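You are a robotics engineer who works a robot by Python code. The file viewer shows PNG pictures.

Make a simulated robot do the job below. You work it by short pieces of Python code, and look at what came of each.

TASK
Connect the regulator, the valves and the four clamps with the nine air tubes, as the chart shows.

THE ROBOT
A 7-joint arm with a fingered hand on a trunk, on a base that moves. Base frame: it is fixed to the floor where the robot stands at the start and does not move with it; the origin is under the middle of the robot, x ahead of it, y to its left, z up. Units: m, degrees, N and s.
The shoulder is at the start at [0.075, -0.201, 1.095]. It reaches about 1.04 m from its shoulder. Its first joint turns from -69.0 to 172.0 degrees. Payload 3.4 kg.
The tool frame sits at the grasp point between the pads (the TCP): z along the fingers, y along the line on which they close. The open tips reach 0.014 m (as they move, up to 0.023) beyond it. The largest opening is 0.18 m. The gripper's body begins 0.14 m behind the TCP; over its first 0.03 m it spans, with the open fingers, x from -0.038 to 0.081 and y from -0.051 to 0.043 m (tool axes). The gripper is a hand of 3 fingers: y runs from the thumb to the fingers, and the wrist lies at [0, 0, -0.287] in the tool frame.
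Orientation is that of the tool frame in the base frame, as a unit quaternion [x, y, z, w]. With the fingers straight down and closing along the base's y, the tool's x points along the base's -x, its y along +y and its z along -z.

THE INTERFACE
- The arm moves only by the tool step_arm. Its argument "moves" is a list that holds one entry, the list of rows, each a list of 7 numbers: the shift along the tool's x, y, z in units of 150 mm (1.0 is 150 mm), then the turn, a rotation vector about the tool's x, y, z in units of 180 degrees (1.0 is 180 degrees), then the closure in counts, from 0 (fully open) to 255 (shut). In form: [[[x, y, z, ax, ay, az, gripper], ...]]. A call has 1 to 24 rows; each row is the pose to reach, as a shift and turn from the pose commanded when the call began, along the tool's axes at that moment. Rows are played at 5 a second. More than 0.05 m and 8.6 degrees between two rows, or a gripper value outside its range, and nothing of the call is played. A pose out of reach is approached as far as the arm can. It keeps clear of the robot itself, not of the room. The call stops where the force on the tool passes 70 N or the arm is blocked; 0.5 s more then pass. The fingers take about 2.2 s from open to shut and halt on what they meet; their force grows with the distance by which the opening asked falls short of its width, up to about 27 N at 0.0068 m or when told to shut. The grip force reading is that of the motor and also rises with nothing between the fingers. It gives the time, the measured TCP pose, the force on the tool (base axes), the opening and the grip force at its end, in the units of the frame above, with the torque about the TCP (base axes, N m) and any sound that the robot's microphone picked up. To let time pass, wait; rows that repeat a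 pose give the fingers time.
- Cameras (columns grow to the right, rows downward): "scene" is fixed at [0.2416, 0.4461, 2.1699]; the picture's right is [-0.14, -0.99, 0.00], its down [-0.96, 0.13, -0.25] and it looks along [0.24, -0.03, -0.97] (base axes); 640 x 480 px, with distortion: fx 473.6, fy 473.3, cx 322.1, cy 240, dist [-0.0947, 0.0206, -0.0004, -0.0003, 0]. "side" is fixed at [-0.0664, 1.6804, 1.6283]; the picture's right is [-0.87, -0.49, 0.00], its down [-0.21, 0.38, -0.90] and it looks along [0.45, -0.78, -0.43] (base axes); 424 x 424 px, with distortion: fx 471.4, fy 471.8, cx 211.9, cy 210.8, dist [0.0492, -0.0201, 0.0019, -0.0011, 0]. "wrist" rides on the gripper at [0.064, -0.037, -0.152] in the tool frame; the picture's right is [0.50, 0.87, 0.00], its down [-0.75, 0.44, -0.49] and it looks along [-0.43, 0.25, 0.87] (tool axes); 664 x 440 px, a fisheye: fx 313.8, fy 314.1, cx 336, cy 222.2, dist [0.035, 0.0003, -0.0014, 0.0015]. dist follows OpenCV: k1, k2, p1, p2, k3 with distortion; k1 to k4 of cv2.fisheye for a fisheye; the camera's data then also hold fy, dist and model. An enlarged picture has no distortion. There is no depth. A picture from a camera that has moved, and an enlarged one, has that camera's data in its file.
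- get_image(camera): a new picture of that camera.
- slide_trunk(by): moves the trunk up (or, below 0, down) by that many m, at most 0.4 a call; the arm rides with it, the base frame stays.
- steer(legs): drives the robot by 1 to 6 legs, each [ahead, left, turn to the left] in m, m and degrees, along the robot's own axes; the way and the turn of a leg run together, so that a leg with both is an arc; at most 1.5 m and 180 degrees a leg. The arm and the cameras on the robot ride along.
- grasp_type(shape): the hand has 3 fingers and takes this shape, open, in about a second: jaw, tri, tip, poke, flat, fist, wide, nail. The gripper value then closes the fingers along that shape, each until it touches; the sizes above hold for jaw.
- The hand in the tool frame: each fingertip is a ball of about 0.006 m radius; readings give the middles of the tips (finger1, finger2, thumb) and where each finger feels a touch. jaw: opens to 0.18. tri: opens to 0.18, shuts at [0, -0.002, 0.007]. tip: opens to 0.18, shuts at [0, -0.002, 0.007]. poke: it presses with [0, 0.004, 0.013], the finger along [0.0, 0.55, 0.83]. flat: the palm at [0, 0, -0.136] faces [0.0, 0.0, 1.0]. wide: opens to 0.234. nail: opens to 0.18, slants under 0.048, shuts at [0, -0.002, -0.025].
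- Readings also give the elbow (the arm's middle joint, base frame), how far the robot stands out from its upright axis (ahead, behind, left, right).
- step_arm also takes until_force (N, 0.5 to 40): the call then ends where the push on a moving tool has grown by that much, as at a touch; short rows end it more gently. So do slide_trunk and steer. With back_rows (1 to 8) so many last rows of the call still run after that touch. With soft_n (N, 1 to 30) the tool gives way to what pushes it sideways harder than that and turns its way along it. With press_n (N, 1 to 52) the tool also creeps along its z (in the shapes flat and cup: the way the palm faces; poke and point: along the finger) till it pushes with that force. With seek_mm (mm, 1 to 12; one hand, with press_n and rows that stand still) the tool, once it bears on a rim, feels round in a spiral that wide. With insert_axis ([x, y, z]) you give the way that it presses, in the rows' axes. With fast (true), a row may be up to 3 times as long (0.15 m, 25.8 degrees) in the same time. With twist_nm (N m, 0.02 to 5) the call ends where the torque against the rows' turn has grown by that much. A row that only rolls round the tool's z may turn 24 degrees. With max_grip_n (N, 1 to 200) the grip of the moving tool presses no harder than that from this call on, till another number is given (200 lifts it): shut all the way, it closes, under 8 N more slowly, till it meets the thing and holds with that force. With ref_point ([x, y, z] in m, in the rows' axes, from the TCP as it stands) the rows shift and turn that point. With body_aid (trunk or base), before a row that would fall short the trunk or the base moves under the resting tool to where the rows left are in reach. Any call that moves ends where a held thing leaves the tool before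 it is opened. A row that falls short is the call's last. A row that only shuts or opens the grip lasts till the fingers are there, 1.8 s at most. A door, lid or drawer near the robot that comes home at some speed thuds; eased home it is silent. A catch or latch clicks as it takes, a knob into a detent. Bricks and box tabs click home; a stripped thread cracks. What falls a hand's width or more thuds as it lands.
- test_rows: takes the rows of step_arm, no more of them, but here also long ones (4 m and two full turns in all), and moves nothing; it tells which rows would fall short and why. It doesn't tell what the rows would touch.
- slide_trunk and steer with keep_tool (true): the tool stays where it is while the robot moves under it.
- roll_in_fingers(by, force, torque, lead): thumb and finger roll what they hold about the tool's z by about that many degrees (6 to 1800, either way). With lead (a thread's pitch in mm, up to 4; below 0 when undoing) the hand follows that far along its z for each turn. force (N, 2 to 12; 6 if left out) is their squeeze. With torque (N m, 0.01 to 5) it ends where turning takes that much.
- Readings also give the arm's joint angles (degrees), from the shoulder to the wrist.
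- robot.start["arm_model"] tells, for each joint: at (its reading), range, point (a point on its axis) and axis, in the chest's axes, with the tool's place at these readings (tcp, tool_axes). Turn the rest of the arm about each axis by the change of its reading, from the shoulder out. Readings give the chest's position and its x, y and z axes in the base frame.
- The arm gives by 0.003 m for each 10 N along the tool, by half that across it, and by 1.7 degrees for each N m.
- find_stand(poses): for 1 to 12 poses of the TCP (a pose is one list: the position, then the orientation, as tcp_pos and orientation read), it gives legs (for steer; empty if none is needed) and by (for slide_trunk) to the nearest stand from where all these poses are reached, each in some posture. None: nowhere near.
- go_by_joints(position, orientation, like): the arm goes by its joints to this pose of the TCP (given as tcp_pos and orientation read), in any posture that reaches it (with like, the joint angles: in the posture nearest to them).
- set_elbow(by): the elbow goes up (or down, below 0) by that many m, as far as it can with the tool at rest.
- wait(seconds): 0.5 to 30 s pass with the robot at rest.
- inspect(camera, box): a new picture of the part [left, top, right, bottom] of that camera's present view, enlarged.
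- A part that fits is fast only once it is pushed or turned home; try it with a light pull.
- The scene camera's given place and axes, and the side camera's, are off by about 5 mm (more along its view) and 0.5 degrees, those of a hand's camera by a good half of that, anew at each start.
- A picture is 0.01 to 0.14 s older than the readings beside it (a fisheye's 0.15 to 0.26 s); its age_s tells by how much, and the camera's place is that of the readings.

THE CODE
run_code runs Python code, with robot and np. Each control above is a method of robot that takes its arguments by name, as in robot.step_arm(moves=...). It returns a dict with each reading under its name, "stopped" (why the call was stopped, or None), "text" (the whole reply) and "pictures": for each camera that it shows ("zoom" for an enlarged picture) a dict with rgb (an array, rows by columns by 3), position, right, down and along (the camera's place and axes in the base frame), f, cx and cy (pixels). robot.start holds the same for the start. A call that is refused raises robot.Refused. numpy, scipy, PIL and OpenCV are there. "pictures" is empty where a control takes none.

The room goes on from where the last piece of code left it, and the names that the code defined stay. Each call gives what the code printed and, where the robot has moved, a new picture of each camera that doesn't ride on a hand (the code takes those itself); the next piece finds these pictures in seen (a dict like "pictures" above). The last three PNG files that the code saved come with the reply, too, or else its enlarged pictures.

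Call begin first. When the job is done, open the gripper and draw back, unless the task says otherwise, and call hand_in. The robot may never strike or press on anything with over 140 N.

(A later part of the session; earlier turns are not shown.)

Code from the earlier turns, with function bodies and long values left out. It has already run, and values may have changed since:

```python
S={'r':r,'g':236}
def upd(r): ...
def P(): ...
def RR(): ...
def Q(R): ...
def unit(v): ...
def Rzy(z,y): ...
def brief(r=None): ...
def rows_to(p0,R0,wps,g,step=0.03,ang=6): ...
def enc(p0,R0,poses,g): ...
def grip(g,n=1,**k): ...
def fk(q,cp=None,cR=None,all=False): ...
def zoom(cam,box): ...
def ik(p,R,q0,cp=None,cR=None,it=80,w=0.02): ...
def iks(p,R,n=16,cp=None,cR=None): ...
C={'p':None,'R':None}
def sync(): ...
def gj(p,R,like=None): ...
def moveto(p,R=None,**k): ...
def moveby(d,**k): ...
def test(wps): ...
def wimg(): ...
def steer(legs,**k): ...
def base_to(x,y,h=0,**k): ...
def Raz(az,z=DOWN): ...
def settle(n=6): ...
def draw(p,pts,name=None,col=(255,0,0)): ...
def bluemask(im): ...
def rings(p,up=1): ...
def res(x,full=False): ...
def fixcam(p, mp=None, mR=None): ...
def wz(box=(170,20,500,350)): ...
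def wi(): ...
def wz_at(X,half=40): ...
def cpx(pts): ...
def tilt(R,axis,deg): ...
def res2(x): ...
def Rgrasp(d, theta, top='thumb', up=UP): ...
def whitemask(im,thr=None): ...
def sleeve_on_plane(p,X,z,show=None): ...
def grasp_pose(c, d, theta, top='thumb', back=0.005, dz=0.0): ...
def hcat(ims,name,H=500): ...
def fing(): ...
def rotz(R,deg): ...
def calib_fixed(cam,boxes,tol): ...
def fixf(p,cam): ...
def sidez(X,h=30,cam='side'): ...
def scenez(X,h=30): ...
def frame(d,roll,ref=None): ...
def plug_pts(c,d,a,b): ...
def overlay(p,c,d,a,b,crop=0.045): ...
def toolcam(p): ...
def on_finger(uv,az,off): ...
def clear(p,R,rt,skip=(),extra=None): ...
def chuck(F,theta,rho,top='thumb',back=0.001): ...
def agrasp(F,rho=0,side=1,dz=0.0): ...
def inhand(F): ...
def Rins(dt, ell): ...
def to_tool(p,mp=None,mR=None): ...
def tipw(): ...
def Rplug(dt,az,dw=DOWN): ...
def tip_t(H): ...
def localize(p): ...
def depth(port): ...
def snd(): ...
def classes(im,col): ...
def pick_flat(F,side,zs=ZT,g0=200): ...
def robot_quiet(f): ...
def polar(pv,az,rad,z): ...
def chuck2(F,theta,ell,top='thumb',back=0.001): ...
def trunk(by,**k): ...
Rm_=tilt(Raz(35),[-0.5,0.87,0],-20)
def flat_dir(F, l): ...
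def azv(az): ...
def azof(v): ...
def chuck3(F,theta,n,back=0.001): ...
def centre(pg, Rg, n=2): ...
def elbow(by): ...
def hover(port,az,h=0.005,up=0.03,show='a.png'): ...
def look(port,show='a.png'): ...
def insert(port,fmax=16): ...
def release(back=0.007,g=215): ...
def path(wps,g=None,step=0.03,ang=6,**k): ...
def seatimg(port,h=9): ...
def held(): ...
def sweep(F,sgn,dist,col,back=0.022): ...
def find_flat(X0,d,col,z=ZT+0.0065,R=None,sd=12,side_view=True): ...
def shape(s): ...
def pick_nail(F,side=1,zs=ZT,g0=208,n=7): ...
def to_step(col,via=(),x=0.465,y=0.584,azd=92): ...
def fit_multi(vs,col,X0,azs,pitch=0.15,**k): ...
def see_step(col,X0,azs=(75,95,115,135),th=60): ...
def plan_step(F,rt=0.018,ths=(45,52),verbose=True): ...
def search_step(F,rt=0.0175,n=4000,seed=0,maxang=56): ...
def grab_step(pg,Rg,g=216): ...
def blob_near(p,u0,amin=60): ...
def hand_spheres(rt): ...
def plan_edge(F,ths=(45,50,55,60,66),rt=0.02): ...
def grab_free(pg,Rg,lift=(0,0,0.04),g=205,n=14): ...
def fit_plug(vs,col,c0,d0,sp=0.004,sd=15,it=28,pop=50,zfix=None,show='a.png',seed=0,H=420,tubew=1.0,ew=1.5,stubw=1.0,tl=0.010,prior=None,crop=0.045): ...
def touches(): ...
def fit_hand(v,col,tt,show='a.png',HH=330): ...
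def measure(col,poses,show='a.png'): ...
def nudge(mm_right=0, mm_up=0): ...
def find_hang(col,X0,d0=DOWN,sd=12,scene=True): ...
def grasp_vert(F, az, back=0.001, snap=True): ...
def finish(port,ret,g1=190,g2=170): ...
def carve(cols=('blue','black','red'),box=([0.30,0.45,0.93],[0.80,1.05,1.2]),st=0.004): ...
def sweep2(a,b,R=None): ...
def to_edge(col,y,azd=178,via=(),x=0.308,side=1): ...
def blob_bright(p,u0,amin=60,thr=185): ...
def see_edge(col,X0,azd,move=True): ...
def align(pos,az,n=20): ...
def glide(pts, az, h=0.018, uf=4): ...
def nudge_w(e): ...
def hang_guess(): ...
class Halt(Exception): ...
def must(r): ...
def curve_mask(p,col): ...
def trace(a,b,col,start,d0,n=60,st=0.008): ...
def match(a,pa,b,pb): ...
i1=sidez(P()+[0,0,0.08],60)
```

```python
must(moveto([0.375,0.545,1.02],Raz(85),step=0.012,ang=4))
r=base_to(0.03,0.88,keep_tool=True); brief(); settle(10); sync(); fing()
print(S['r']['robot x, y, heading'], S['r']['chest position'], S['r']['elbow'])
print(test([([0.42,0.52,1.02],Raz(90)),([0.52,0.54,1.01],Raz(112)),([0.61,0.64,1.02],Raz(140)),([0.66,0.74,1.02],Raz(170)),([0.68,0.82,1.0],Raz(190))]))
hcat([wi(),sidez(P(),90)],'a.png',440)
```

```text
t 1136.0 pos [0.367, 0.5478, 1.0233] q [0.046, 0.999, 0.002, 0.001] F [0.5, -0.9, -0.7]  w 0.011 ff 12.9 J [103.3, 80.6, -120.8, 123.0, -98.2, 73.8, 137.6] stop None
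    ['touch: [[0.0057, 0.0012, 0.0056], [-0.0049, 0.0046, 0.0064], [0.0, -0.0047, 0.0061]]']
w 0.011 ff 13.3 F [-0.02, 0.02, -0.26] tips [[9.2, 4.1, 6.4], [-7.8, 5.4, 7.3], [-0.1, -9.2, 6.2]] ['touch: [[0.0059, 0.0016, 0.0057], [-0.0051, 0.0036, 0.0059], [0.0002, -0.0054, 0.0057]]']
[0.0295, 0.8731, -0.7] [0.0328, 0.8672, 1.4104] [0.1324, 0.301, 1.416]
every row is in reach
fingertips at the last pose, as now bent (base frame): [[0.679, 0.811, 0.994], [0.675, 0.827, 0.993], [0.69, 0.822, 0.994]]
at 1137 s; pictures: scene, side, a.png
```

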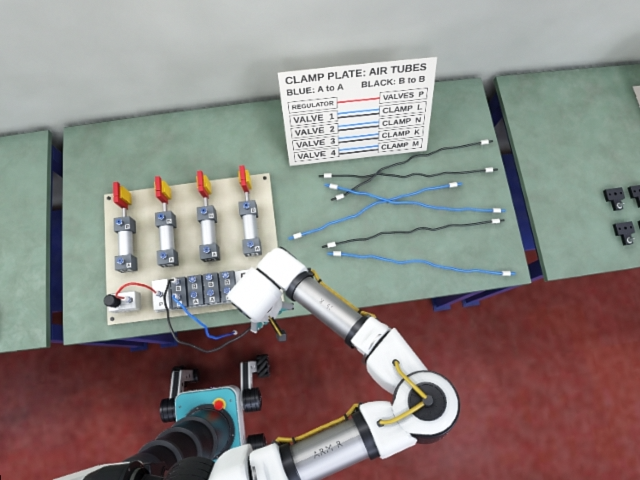

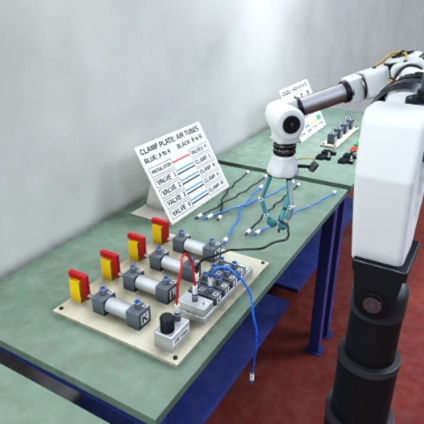

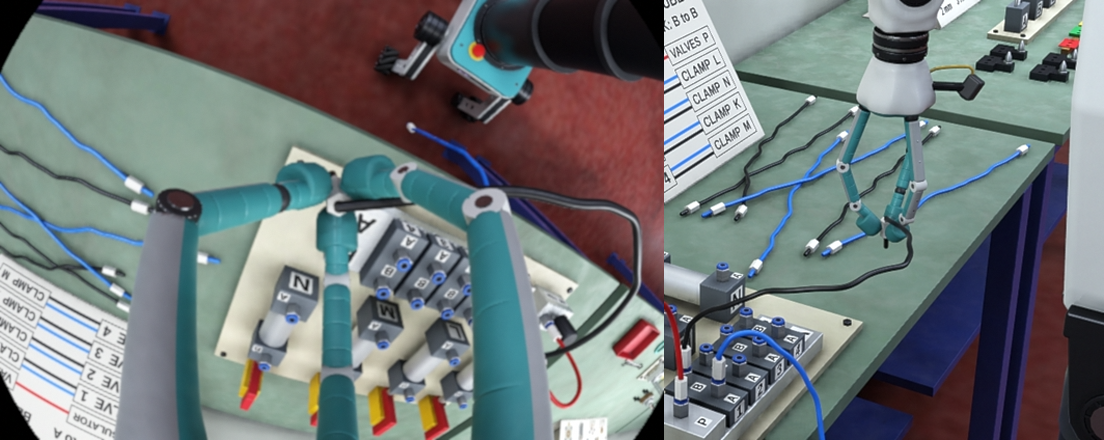

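```python
must(moveto([0.44,0.51,1.02],Raz(100),step=0.012,ang=4,until_force=4)); 
must(moveto([0.53,0.52,1.02],Raz(125),step=0.012,ang=4,until_force=4)); settle(); fing()
hcat([wi(),sidez([0.52,0.68,1.02],90),scenez([0.5,0.7,1.0],90)],'a.png',440)
```

```text
w 0.011 ff 12.5 F [0.23, -0.38, 0.04] tips [[9.2, 4.1, 6.4], [-7.8, 5.4, 7.3], [-0.1, -9.2, 6.2]] ['touch: [[0.0061, 0.0023, 0.006], [-0.0054, 0.0038, 0.0059], [0.0006, -0.0052, 0.0054]]']
at 1147 s; pictures: scene, side, a.png
```

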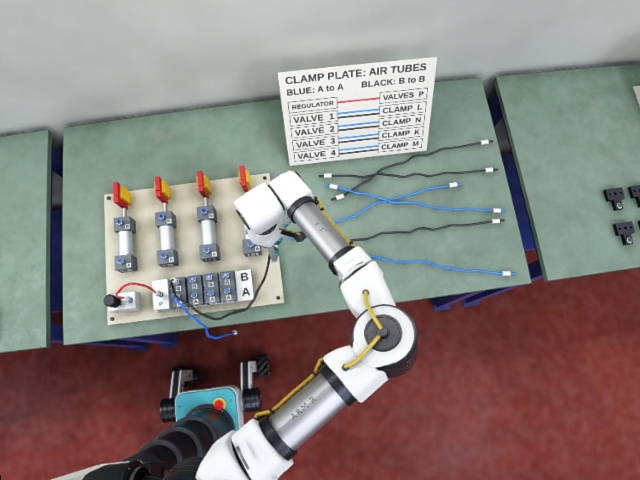

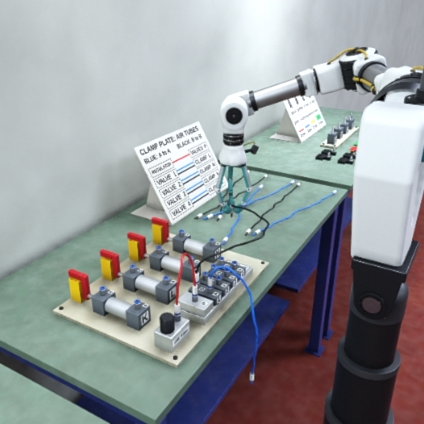

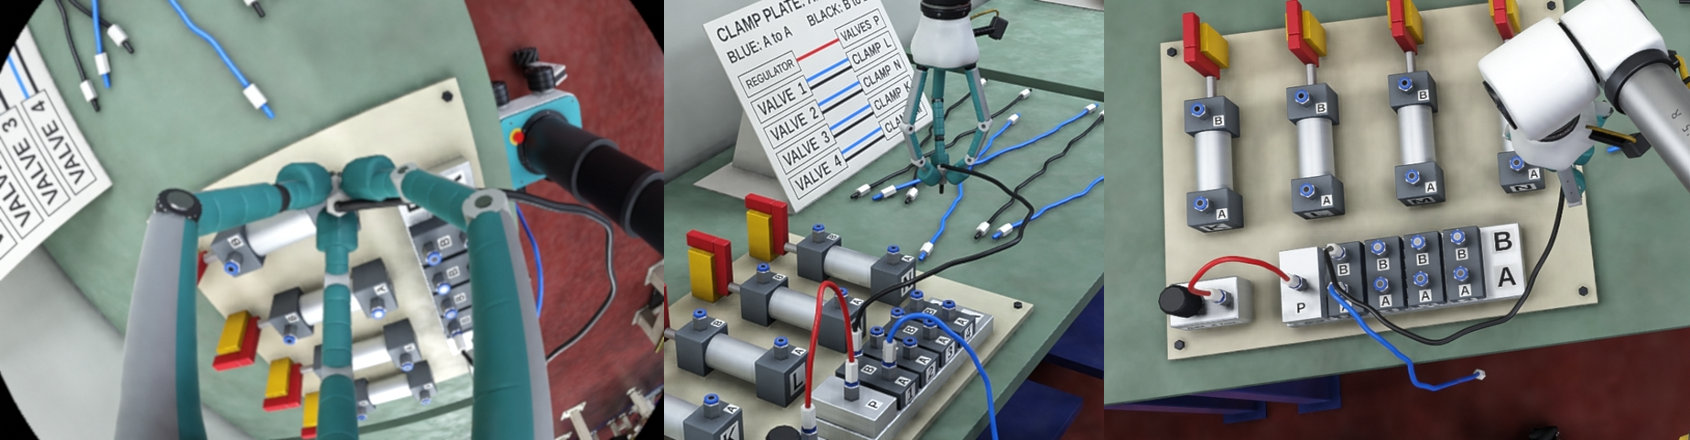

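```python
must(moveto([0.64,0.56,1.02],Raz(165),step=0.012,ang=5,until_force=4)); i1=sidez([0.55,0.7,1.02],90)
must(moveto([0.72,0.68,1.03],Raz(205),step=0.012,ang=5,until_force=4)); settle(); fing(); brief()
hcat([wi(),i1,sidez([0.58,0.75,1.02],90)],'a.png',440)
```

```text
w 0.011 ff 13.2 F [0.35, -0.16, -0.15] tips [[9.2, 4.1, 6.4], [-8.5, 5.9, 6.6], [-0.1, -9.2, 6.2]] ['touch: [[0.0064, 0.0017, 0.0056], [-0.0057, 0.004, 0.006], [0.0002, -0.0049, 0.0061]]']
t 1159.4 pos [0.7199, 0.6807, 1.032] q [0.844, -0.537, 0.001, 0.0] F [-1.0, 0.3, -0.6] [0.35, -0.16, -0.15] w 0.011 ff 13.2 J [88.9, 26.4, -105.5, 49.1, -80.4, 77.1, -3.8] stop None
    ['touch: [[0.0064, 0.0017, 0.0056], [-0.0057, 0.004, 0.006], [0.0002, -0.0049, 0.0061]]']
at 1159 s; pictures: scene, side, a.png
```

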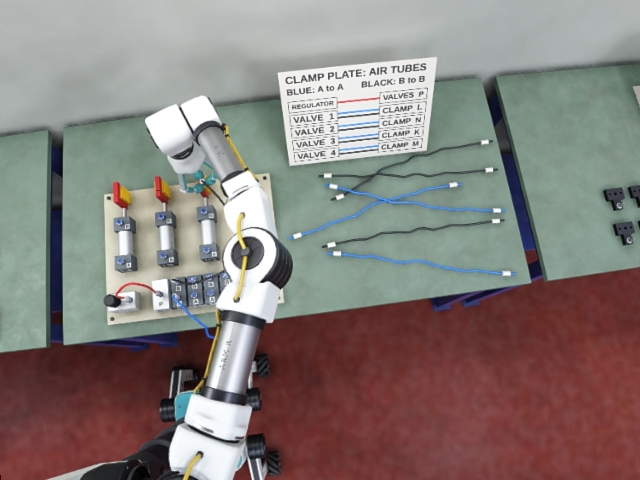

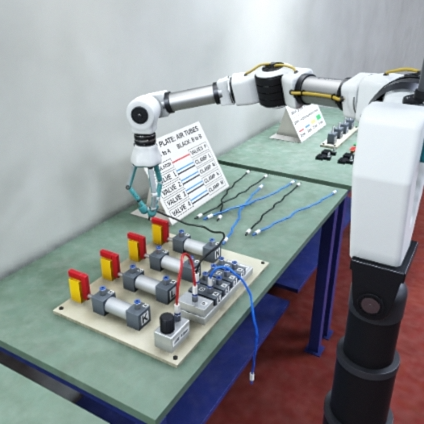

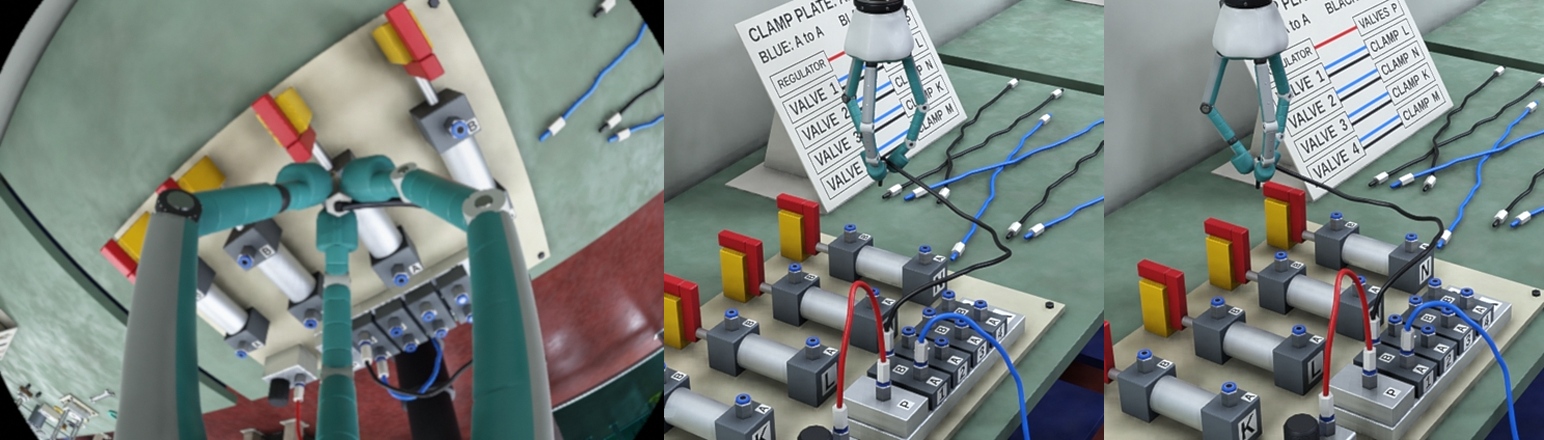

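```python
wps=[([0.72,0.83,1.04],Raz(215)),([0.70,0.98,1.04],Raz(225)),([0.66,1.09,1.04],Raz(230))]
print(test(wps))
must(moveto([0.72,0.83,1.04],Raz(215),step=0.012,ang=5,until_force=4)); i1=sidez([0.58,0.8,1.02],90); brief()
hcat([wi(),i1],'a.png',440)
```

```text
would fall short: row 3 (row 3: joint 2 at its end (1 is at the shoulder); short by 0.016 m and 1.0 degrees; another posture of the arm reaches the last pose; with body_aid the robot looks for a place from which the rows are in reach)
fingertips at the last pose, as now bent (base frame): [[0.665, 1.081, 1.034], [0.651, 1.091, 1.033], [0.666, 1.097, 1.034]]
t 1165.8 pos [0.7215, 0.8291, 1.0412] q [0.887, -0.462, -0.001, 0.003] F [0.3, 1.5, -0.5]  w 0.011 ff 12.8 J [88.4, 10.7, -104.1, 42.0, -80.6, 79.4, -4.9] stop None
    ['touch: [[0.0058, 0.0027, 0.0065], [-0.0053, 0.0038, 0.0061], [-0.0002, -0.0055, 0.0065]]']
at 1166 s; pictures: scene, side, a.png
```

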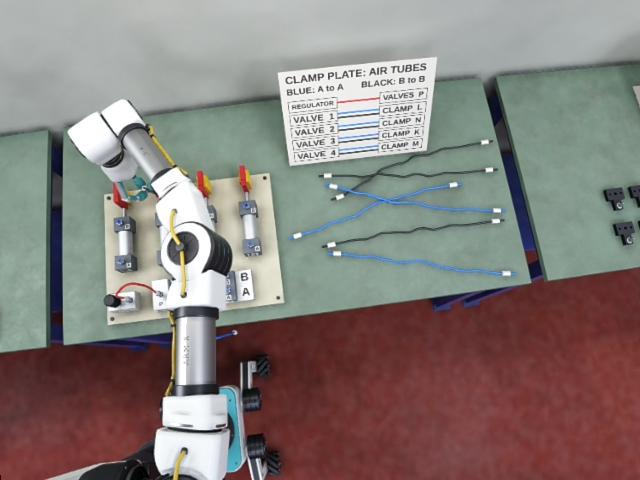

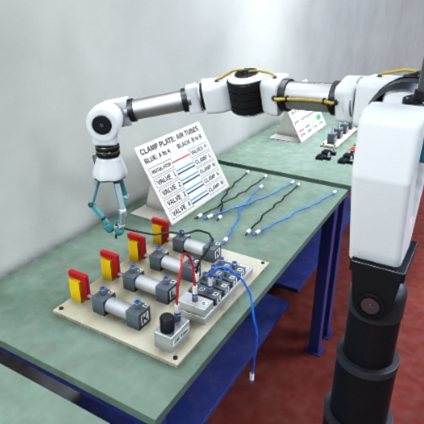

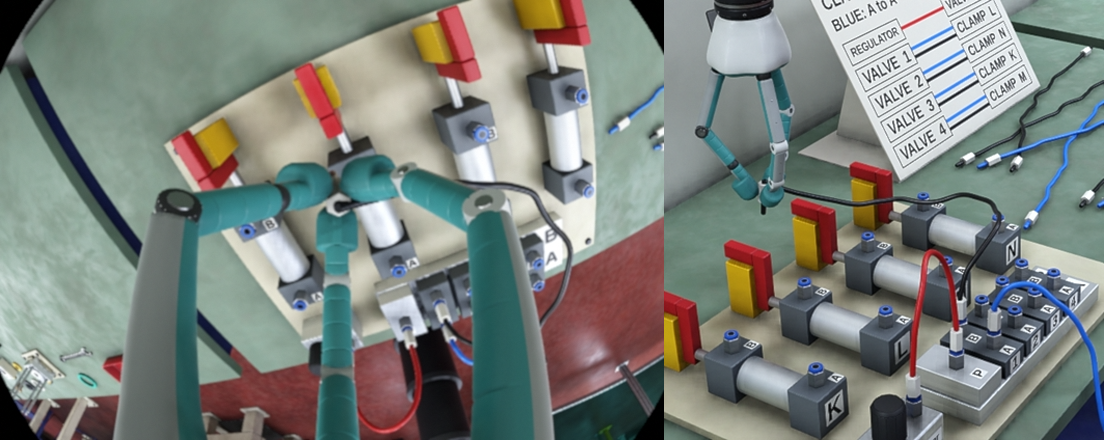

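```python
must(moveto([0.70,0.88,1.04],Raz(205),step=0.012,ang=5,until_force=4))
r=base_to(0.04,1.08,keep_tool=True); brief(); settle(10); sync()
wps=[([0.72,1.0,1.04],Raz(215)),([0.74,1.07,1.03],Raz(220))]
print(test(wps))
must(moveto([0.72,1.0,1.04],Raz(215),step=0.012,ang=5,until_force=3)); i1=sidez([0.58,0.88,1.02],90); brief()
hcat([wi(),i1],'a.png',440)
```

```text
t 1173.4 pos [0.7004, 0.8745, 1.0401] q [0.844, -0.536, -0.002, 0.0] F [0.0, -0.6, -0.2]  w 0.011 ff 13.0 J [89.7, 31.9, -104.0, 59.1, -83.0, 77.8, 0.8] stop None
    ['touch: [[0.0059, 0.0021, 0.0062], [-0.0048, 0.0041, 0.0059], [-0.0004, -0.0049, 0.0059]]']
every row is in reach
fingertips at the last pose, as now bent (base frame): [[0.744, 1.058, 1.023], [0.731, 1.071, 1.022], [0.747, 1.074, 1.023]]
t 1180.4 pos [0.7206, 0.9982, 1.0384] q [0.887, -0.463, 0.001, -0.001] F [-0.6, -0.1, -0.4]  w 0.011 ff 13.0 J [88.3, 16.9, -102.5, 49.1, -82.9, 78.9, -3.7] stop None
    ['touch: [[0.0064, 0.0028, 0.0062], [-0.0044, 0.0036, 0.0061], [0.0001, -0.0053, 0.0069]]']
at 1180 s; pictures: scene, side, a.png
```

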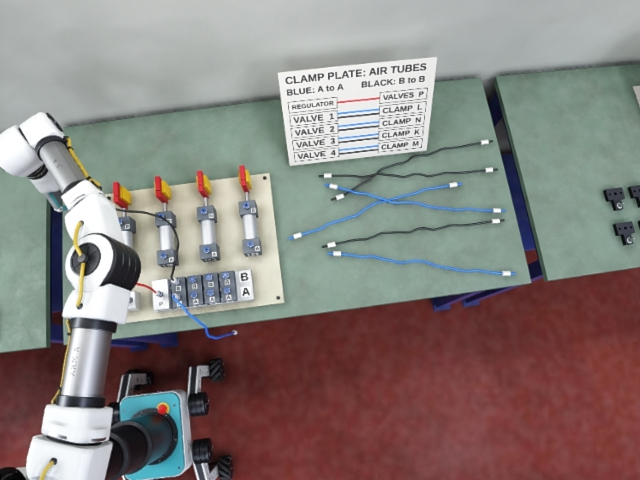

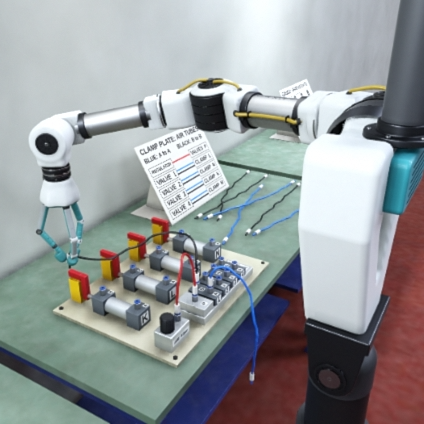

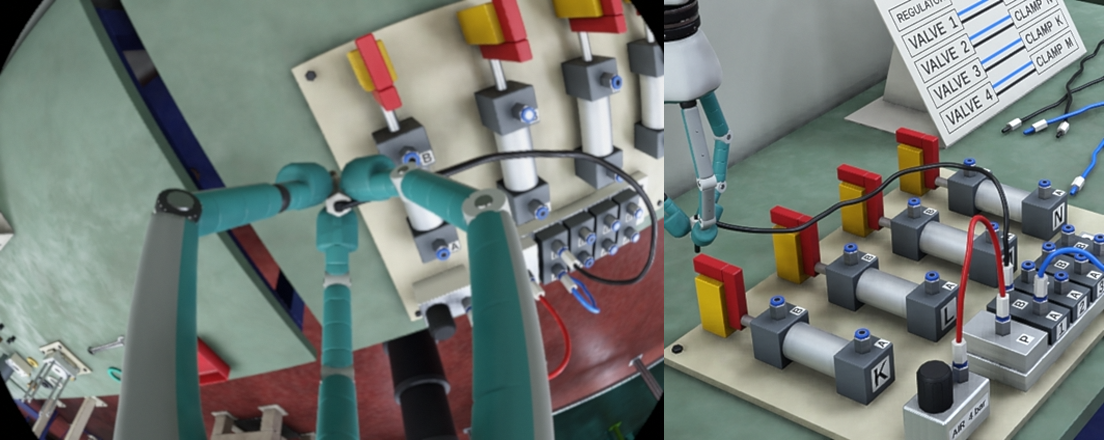

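```python
hcat([wz([280,120,420,230]),sidez(P()+[0,0,0.01],22),scenez(P(),22)],'a.png',440); fing()
```

```text
w 0.011 ff 13.0 F [-0.6, -0.1, -0.4] tips [[9.7, 4.5, 6.7], [-8.5, 5.9, 6.6], [-0.1, -9.2, 6.2]] ['touch: [[0.0064, 0.0028, 0.0062], [-0.0044, 0.0036, 0.0061], [0.0001, -0.0053, 0.0069]]']
at 1180 s; pictures: a.png
```

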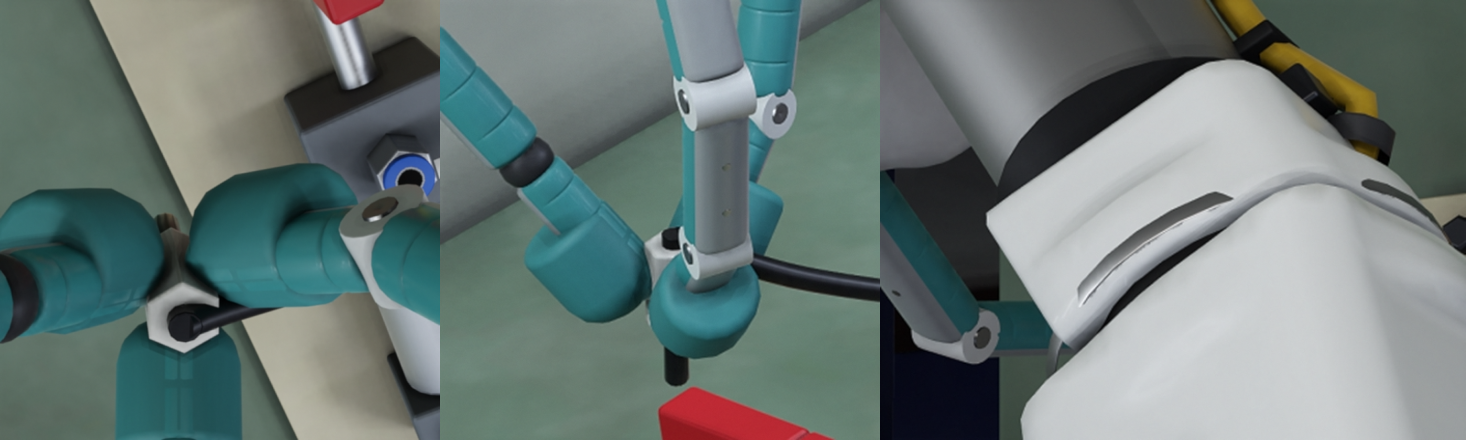

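```python
must(moveto([0.72,1.0,1.04],Raz(250),step=0.012,ang=4,until_force=3)); i1=wi(); j1=sidez(P()+[0,-0.03,0.01],45)
must(moveto([0.72,1.0,1.04],Raz(280),step=0.012,ang=4,until_force=3)); settle(); brief()
hcat([i1,j1],'b.png',440)
hcat([wi(),sidez(P()+[0,-0.03,0.01],45)],'a.png',440)
```

```text
t 1185.6 pos [0.7205, 0.9984, 1.0396] q [0.996, 0.089, 0.0, 0.002] F [0.2, -0.4, -0.6] [-0.13, 0.07, -0.16] w 0.011 ff 13.2 J [87.6, 16.8, -100.7, 48.8, -84.7, 79.9, -68.9] stop None
    ['touch: [[0.0059, 0.002, 0.0065], [-0.0053, 0.0037, 0.0066], [0.0, -0.0052, 0.006]]']
at 1186 s; pictures: scene, side, b.png, a.png
```

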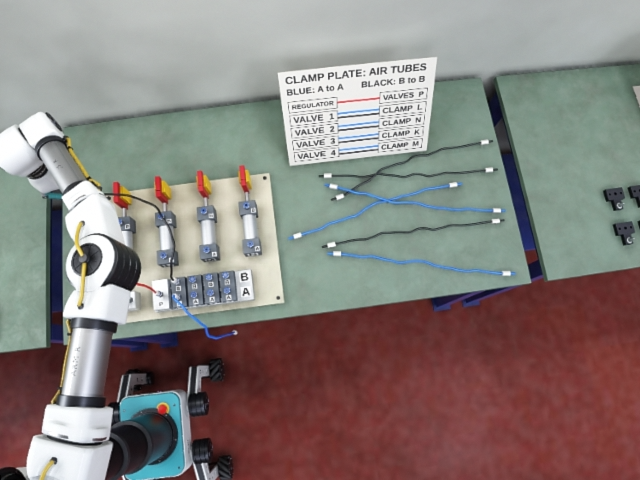

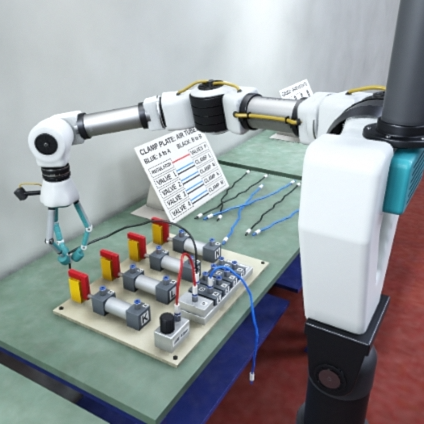

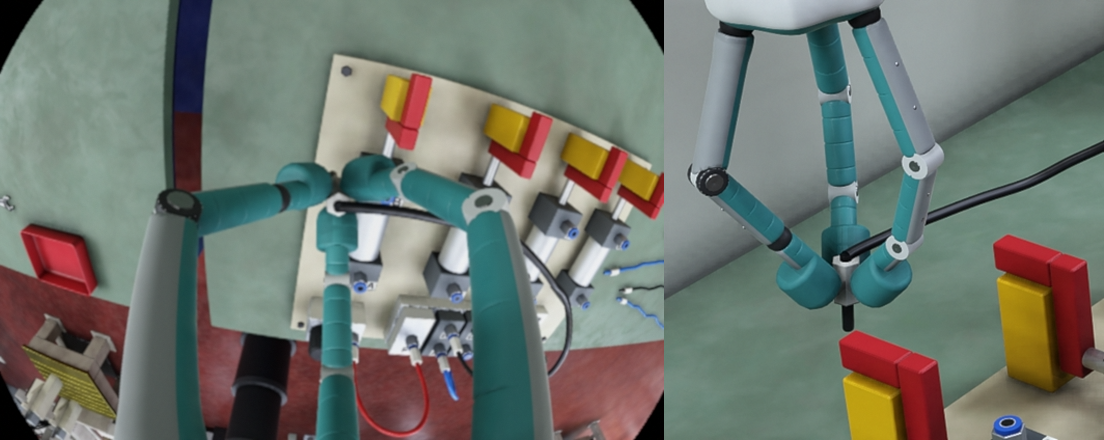

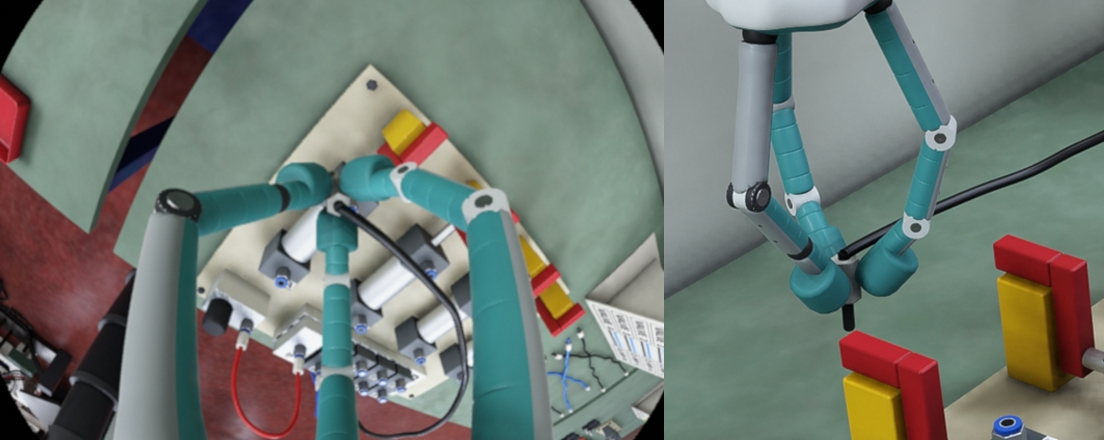

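```python
must(moveto([0.735,1.10,1.03],Raz(255),step=0.010,ang=4,until_force=2.5)); settle(); brief(); i1=wi(); j1=sidez([0.6,0.93,1.03],110)
hcat([i1,j1],'b.png',440)
print(test([([0.79,0.97,1.06],Raz(215)),([0.80,0.85,1.06],Raz(185))]))
```

```text
t 1190.8 pos [0.7357, 1.0988, 1.0294] q [0.992, -0.128, 0.002, 0.0] F [-0.5, -0.1, -1.2] [0.12, -0.25, -0.03] w 0.011 ff 12.2 J [85.4, 1.2, -100.3, 31.6, -83.8, 80.3, -45.6] stop None
    ['touch: [[0.0066, 0.0019, 0.0058], [-0.0046, 0.0042, 0.0054], [0.0003, -0.005, 0.0051]]']
every row is in reach
fingertips at the last pose, as now bent (base frame): [[0.797, 0.838, 1.054], [0.794, 0.856, 1.052], [0.809, 0.849, 1.054]]
at 1191 s; pictures: scene, side, b.png
```

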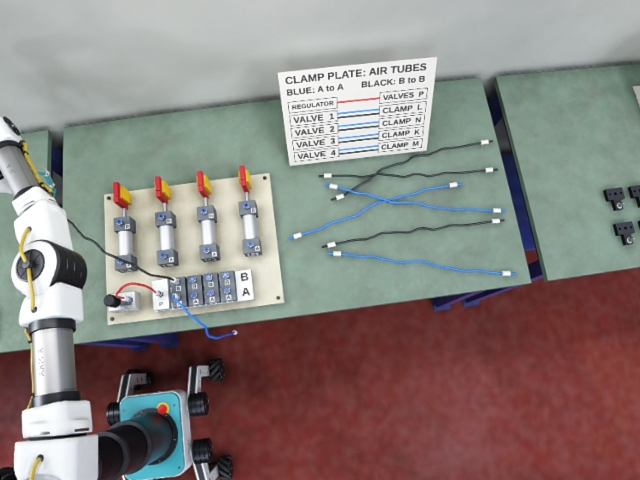

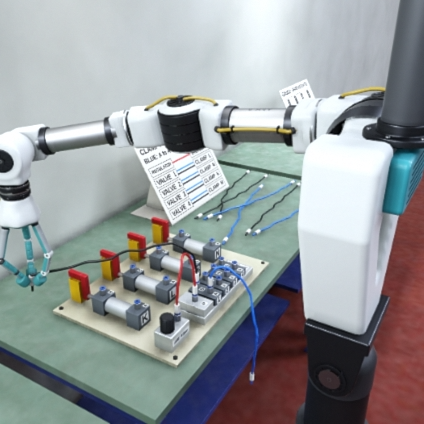

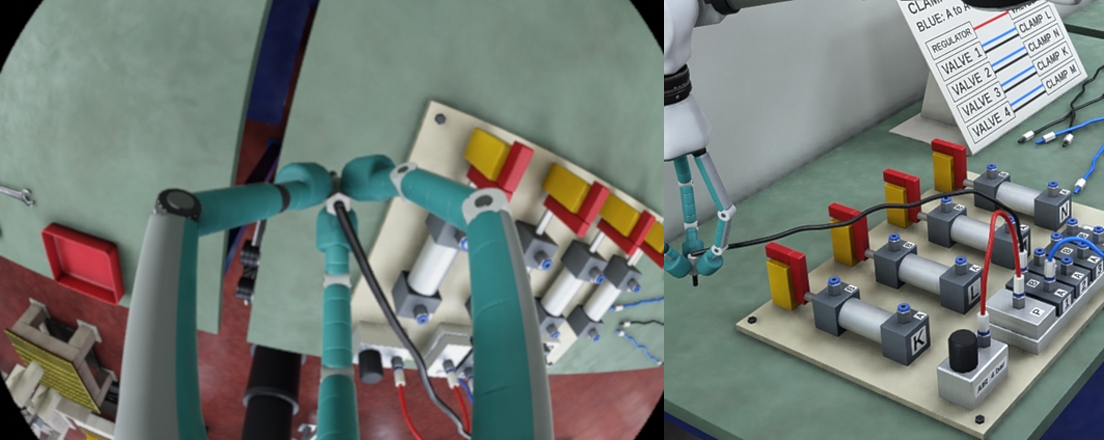

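```python
must(moveto([0.79,0.98,1.05],Raz(205),step=0.012,ang=5,until_force=3)); j1=sidez([0.62,0.9,1.03],110); i1=wi()
must(moveto([0.80,0.84,1.05],Raz(170),step=0.012,ang=5,until_force=3)); settle(); brief()
hcat([i1,j1],'b.png',440)
hcat([wi(),sidez([0.62,0.85,1.03],110)],'a.png',440)
```

```text
t 1205.1 pos [0.8031, 0.8406, 1.0503] q [-0.642, 0.767, 0.0, 0.001] F [0.3, 0.0, 0.3] [0.21, 0.27, -0.17] w 0.011 ff 13.2 J [85.5, 8.1, -143.4, 3.5, -36.3, 82.4, 3.3] stop None
    ['touch: [[0.0057, 0.0026, 0.0057], [-0.0039, 0.0044, 0.0062], [-0.0001, -0.0048, 0.0048]]']
at 1205 s; pictures: scene, side, b.png, a.png
```

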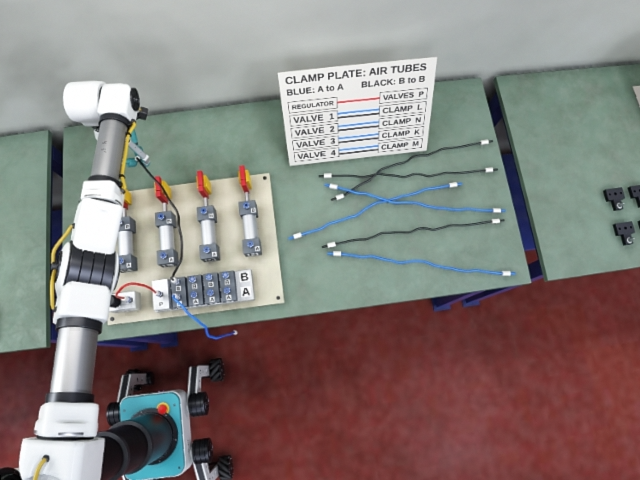

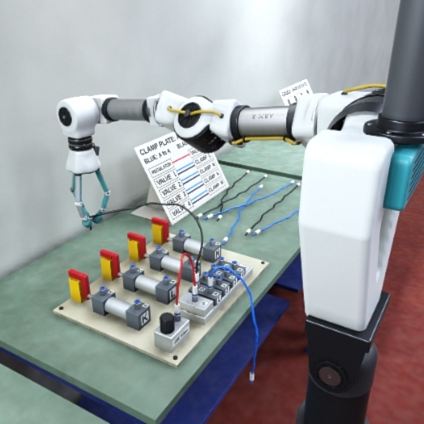

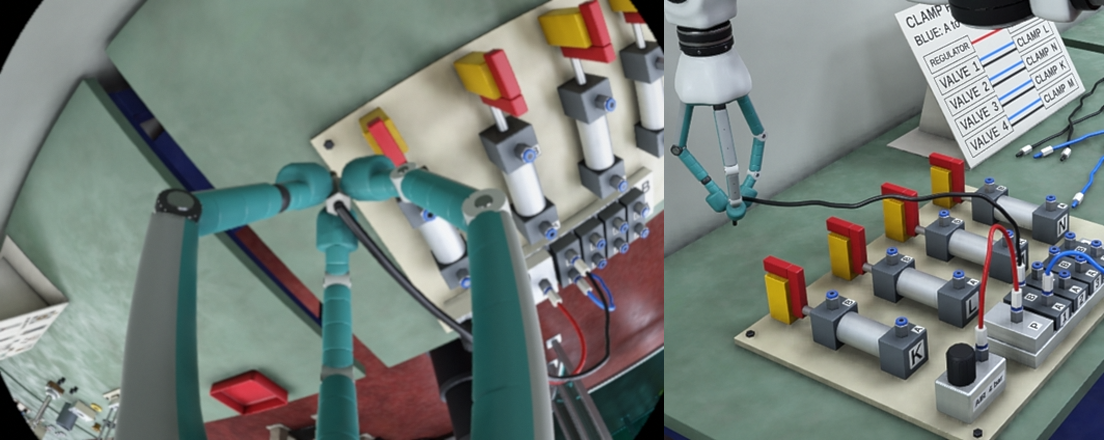

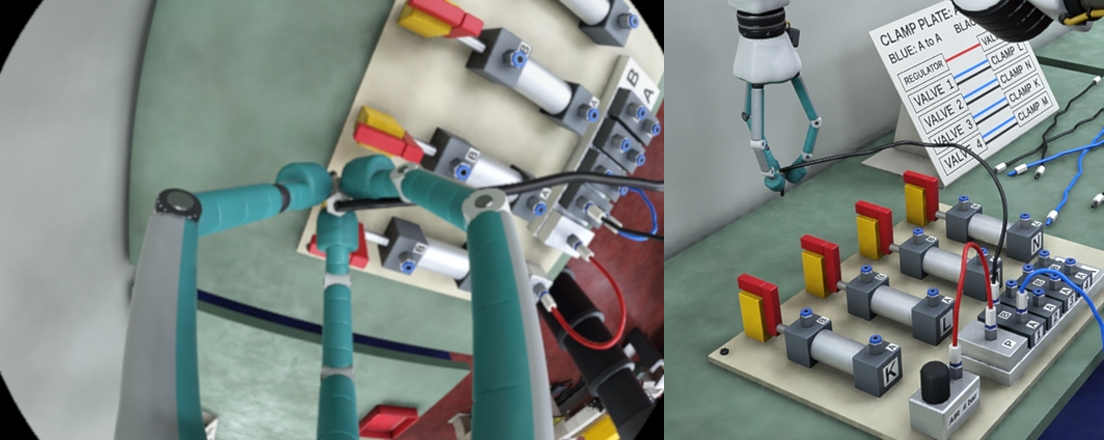

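```python
must(moveto([0.785,0.86,1.03],Raz(235),step=0.012,ang=5,until_force=3)); settle(); j1=sidez([0.62,0.85,1.03],110); i1=wi(); k1=scenez([0.6,0.82,1.0],80)
hcat([i1,j1,k1],'b.png',400); brief()
```

```text
t 1210.2 pos [0.7872, 0.8587, 1.0295] q [0.954, -0.301, 0.001, 0.001] F [0.1, 0.0, -0.8] [0.03, -0.33, -0.18] w 0.011 ff 12.8 J [88.7, 15.1, -123.2, 23.3, -59.4, 75.8, -50.9] stop None
    ['touch: [[0.0066, 0.0018, 0.0063], [-0.0052, 0.0037, 0.0059], [0.0001, -0.0054, 0.0058]]']
at 1210 s; pictures: scene, side, b.png
```

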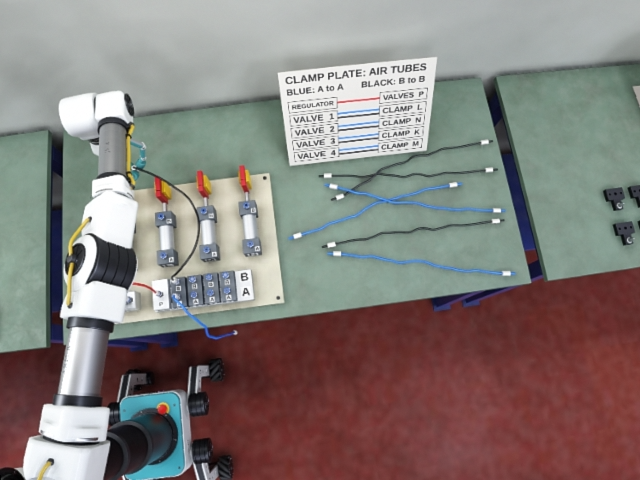

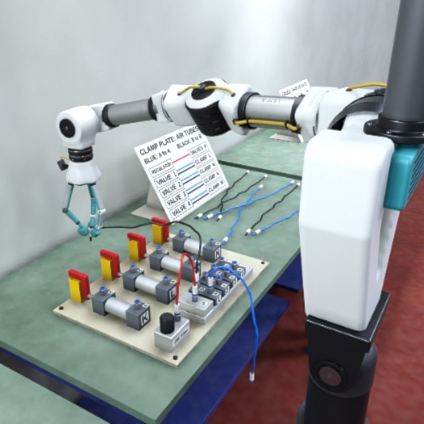

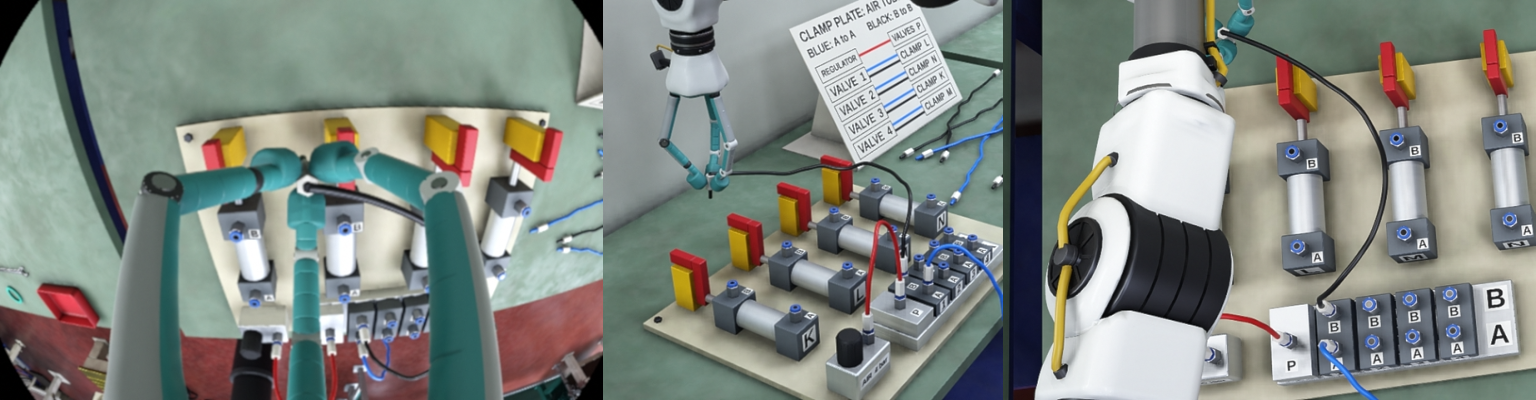

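```python
must(moveto([0.785,0.86,1.03],Raz(160),step=0.012,ang=5,until_force=3)); 
must(moveto([0.785,0.85,1.03],Raz(105),step=0.012,ang=4,until_force=3)); settle(); j1=sidez([0.62,0.85,1.03],110); i1=wi(); k1=scenez([0.6,0.82,1.0],80)
hcat([i1,j1,k1],'b.png',400); brief()
```

```text
t 1217.7 pos [0.7856, 0.8488, 1.0289] q [-0.13, 0.991, -0.001, -0.002] F [-0.4, -0.2, -0.8] [-0.01, -0.2, -0.06] w 0.011 ff 12.9 J [88.3, 15.2, -123.4, 21.7, -58.8, 76.6, 77.5] stop None
    ['touch: [[0.0075, 0.0016, 0.0062], [-0.0053, 0.0041, 0.0061], [-0.0005, -0.0051, 0.006]]']
at 1218 s; pictures: scene, side, b.png
```

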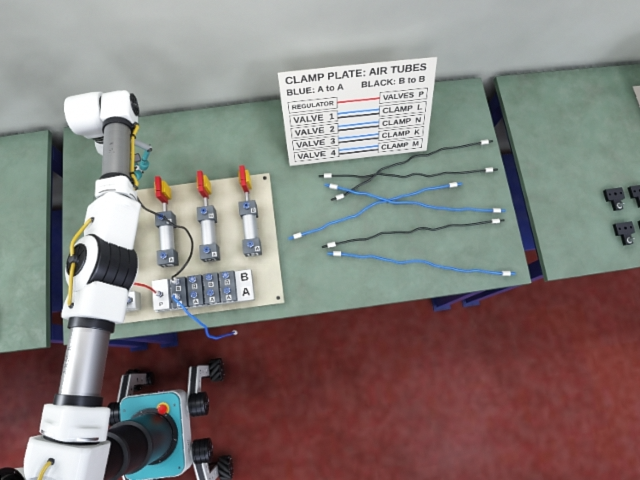

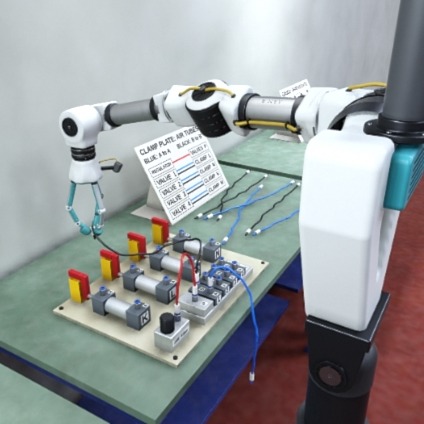

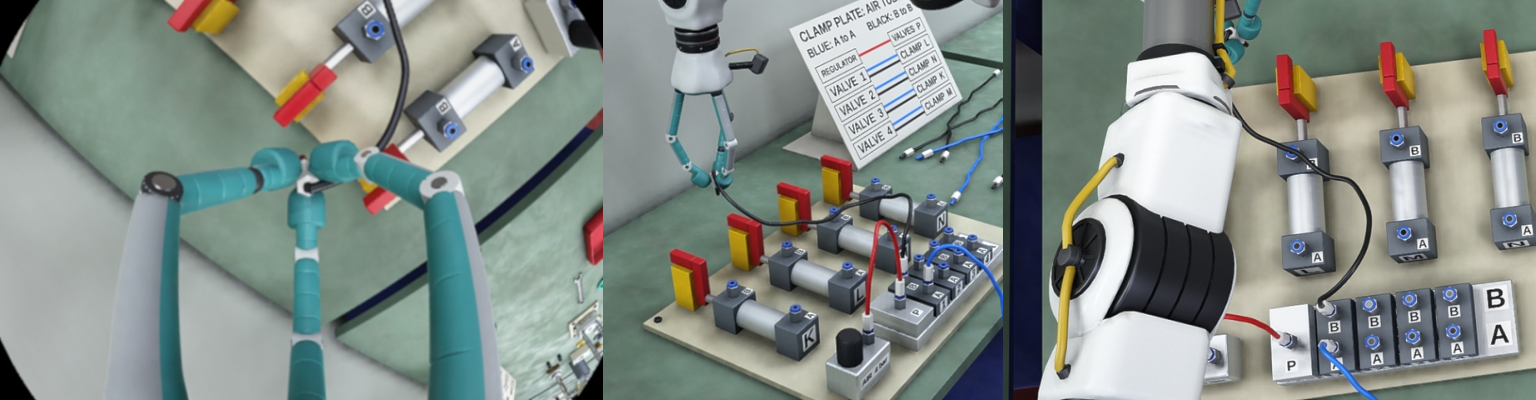

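```python
must(moveto([0.775,0.87,1.03],Raz(200),step=0.012,ang=5,until_force=3)); 
must(moveto([0.75,0.93,1.03],Raz(260),step=0.012,ang=5,until_force=3)); settle(); j1=sidez([0.62,0.85,1.03],110); i1=wi(); k1=scenez([0.6,0.82,1.0],80)
hcat([i1,j1,k1],'b.png',400); brief()
H=measure('black',[([0.745,0.93,1.03],260),([0.74,0.92,1.03],215)])
```

```text
t 1226.4 pos [0.751, 0.9283, 1.0297] q [0.996, -0.087, -0.002, 0.001] F [-0.1, -0.5, 0.3] [-0.08, 0.29, -0.32] w 0.011 ff 12.3 J [90.5, 17.6, -115.4, 40.3, -70.2, 74.4, -60.8] stop None
    ['touch: [[0.0069, 0.0021, 0.0058], [-0.0052, 0.0042, 0.0066], [0.0001, -0.005, 0.0048]]']
c [1.1337 1.3274 7.9984] d [-0.0232 -0.0732  0.997 ] tilt 4 tip [ 0.5069 -0.6498 34.9186] contacts [0.7333 0.4667 5.9667]
w 0.011 ff 13.5 F [0.54, -0.36, -0.28] tips [[9.7, 4.5, 6.7], [-8.5, 5.9, 6.6], [-0.1, -9.2, 6.2]] ['touch: [[0.0072, 0.0024, 0.0057], [-0.0049, 0.0042, 0.0065], [0.0003, -0.0051, 0.0053]]']
at 1231 s; pictures: scene, side, b.png, a.png
```

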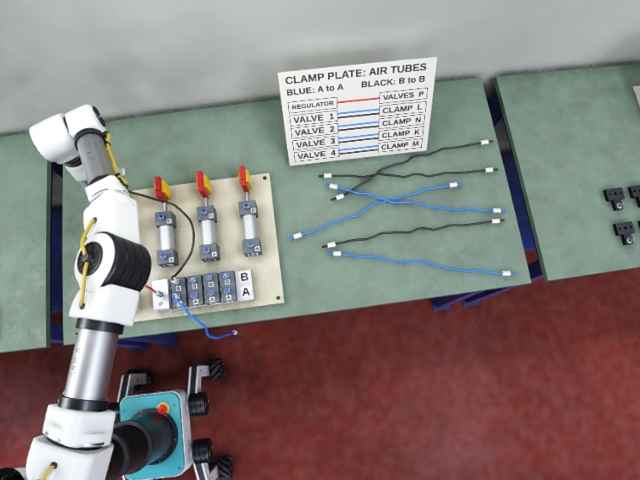

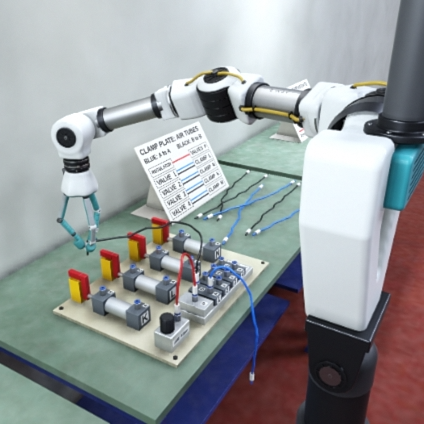

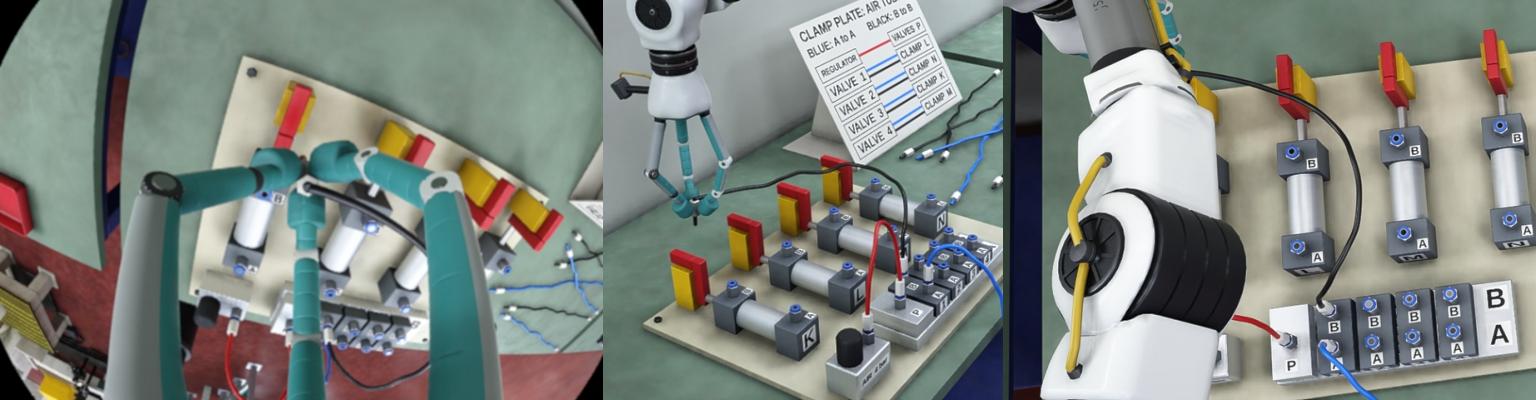

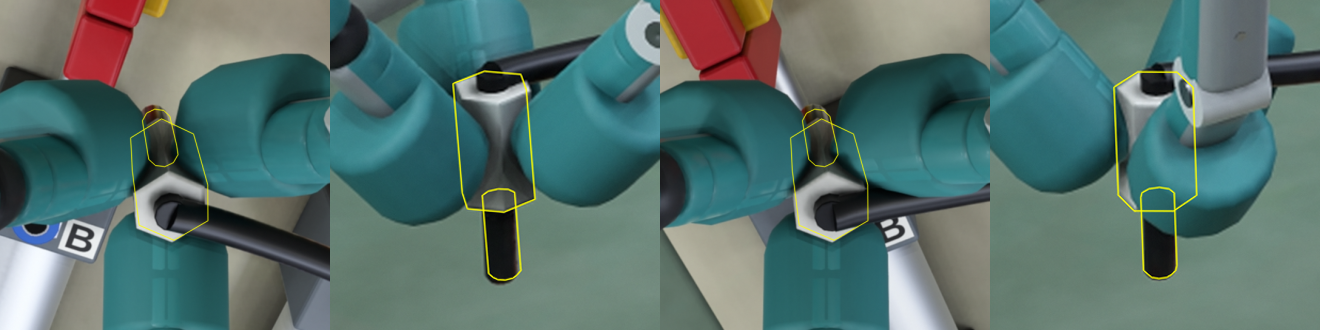

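```python
must(moveto([0.70,0.86,1.02],Raz(225),step=0.012,ang=5,until_force=3))
hover('LB',225,up=0.035); brief()
hcat([wi(),sidez([0.6,0.8,1.0],90)],'b.png',440)
```

```text
clear (0.0122, 'Lr', 32)
Traceback (most recent call last):
  File "code134", line 2, in <module>
    hover('LB',225,up=0.035); brief()
    ~~~~~^^^^^^^^^^^^^^^^^^^
  File "code61", line 6, in hover
    L,n=localize(wz([150,0,520,370])); e=(L[0] if L else P())-C['p']
        ~~~~~~~~^^^^^^^^^^^^^^^^^^^^^
  File "code44", line 10, in localize
    c=(PORT[k]-p['position'])@Rc(p)
       ~~~~^^^
KeyError: 'sync'
at 1238 s; pictures: scene, side, 1393_zoom.png
```

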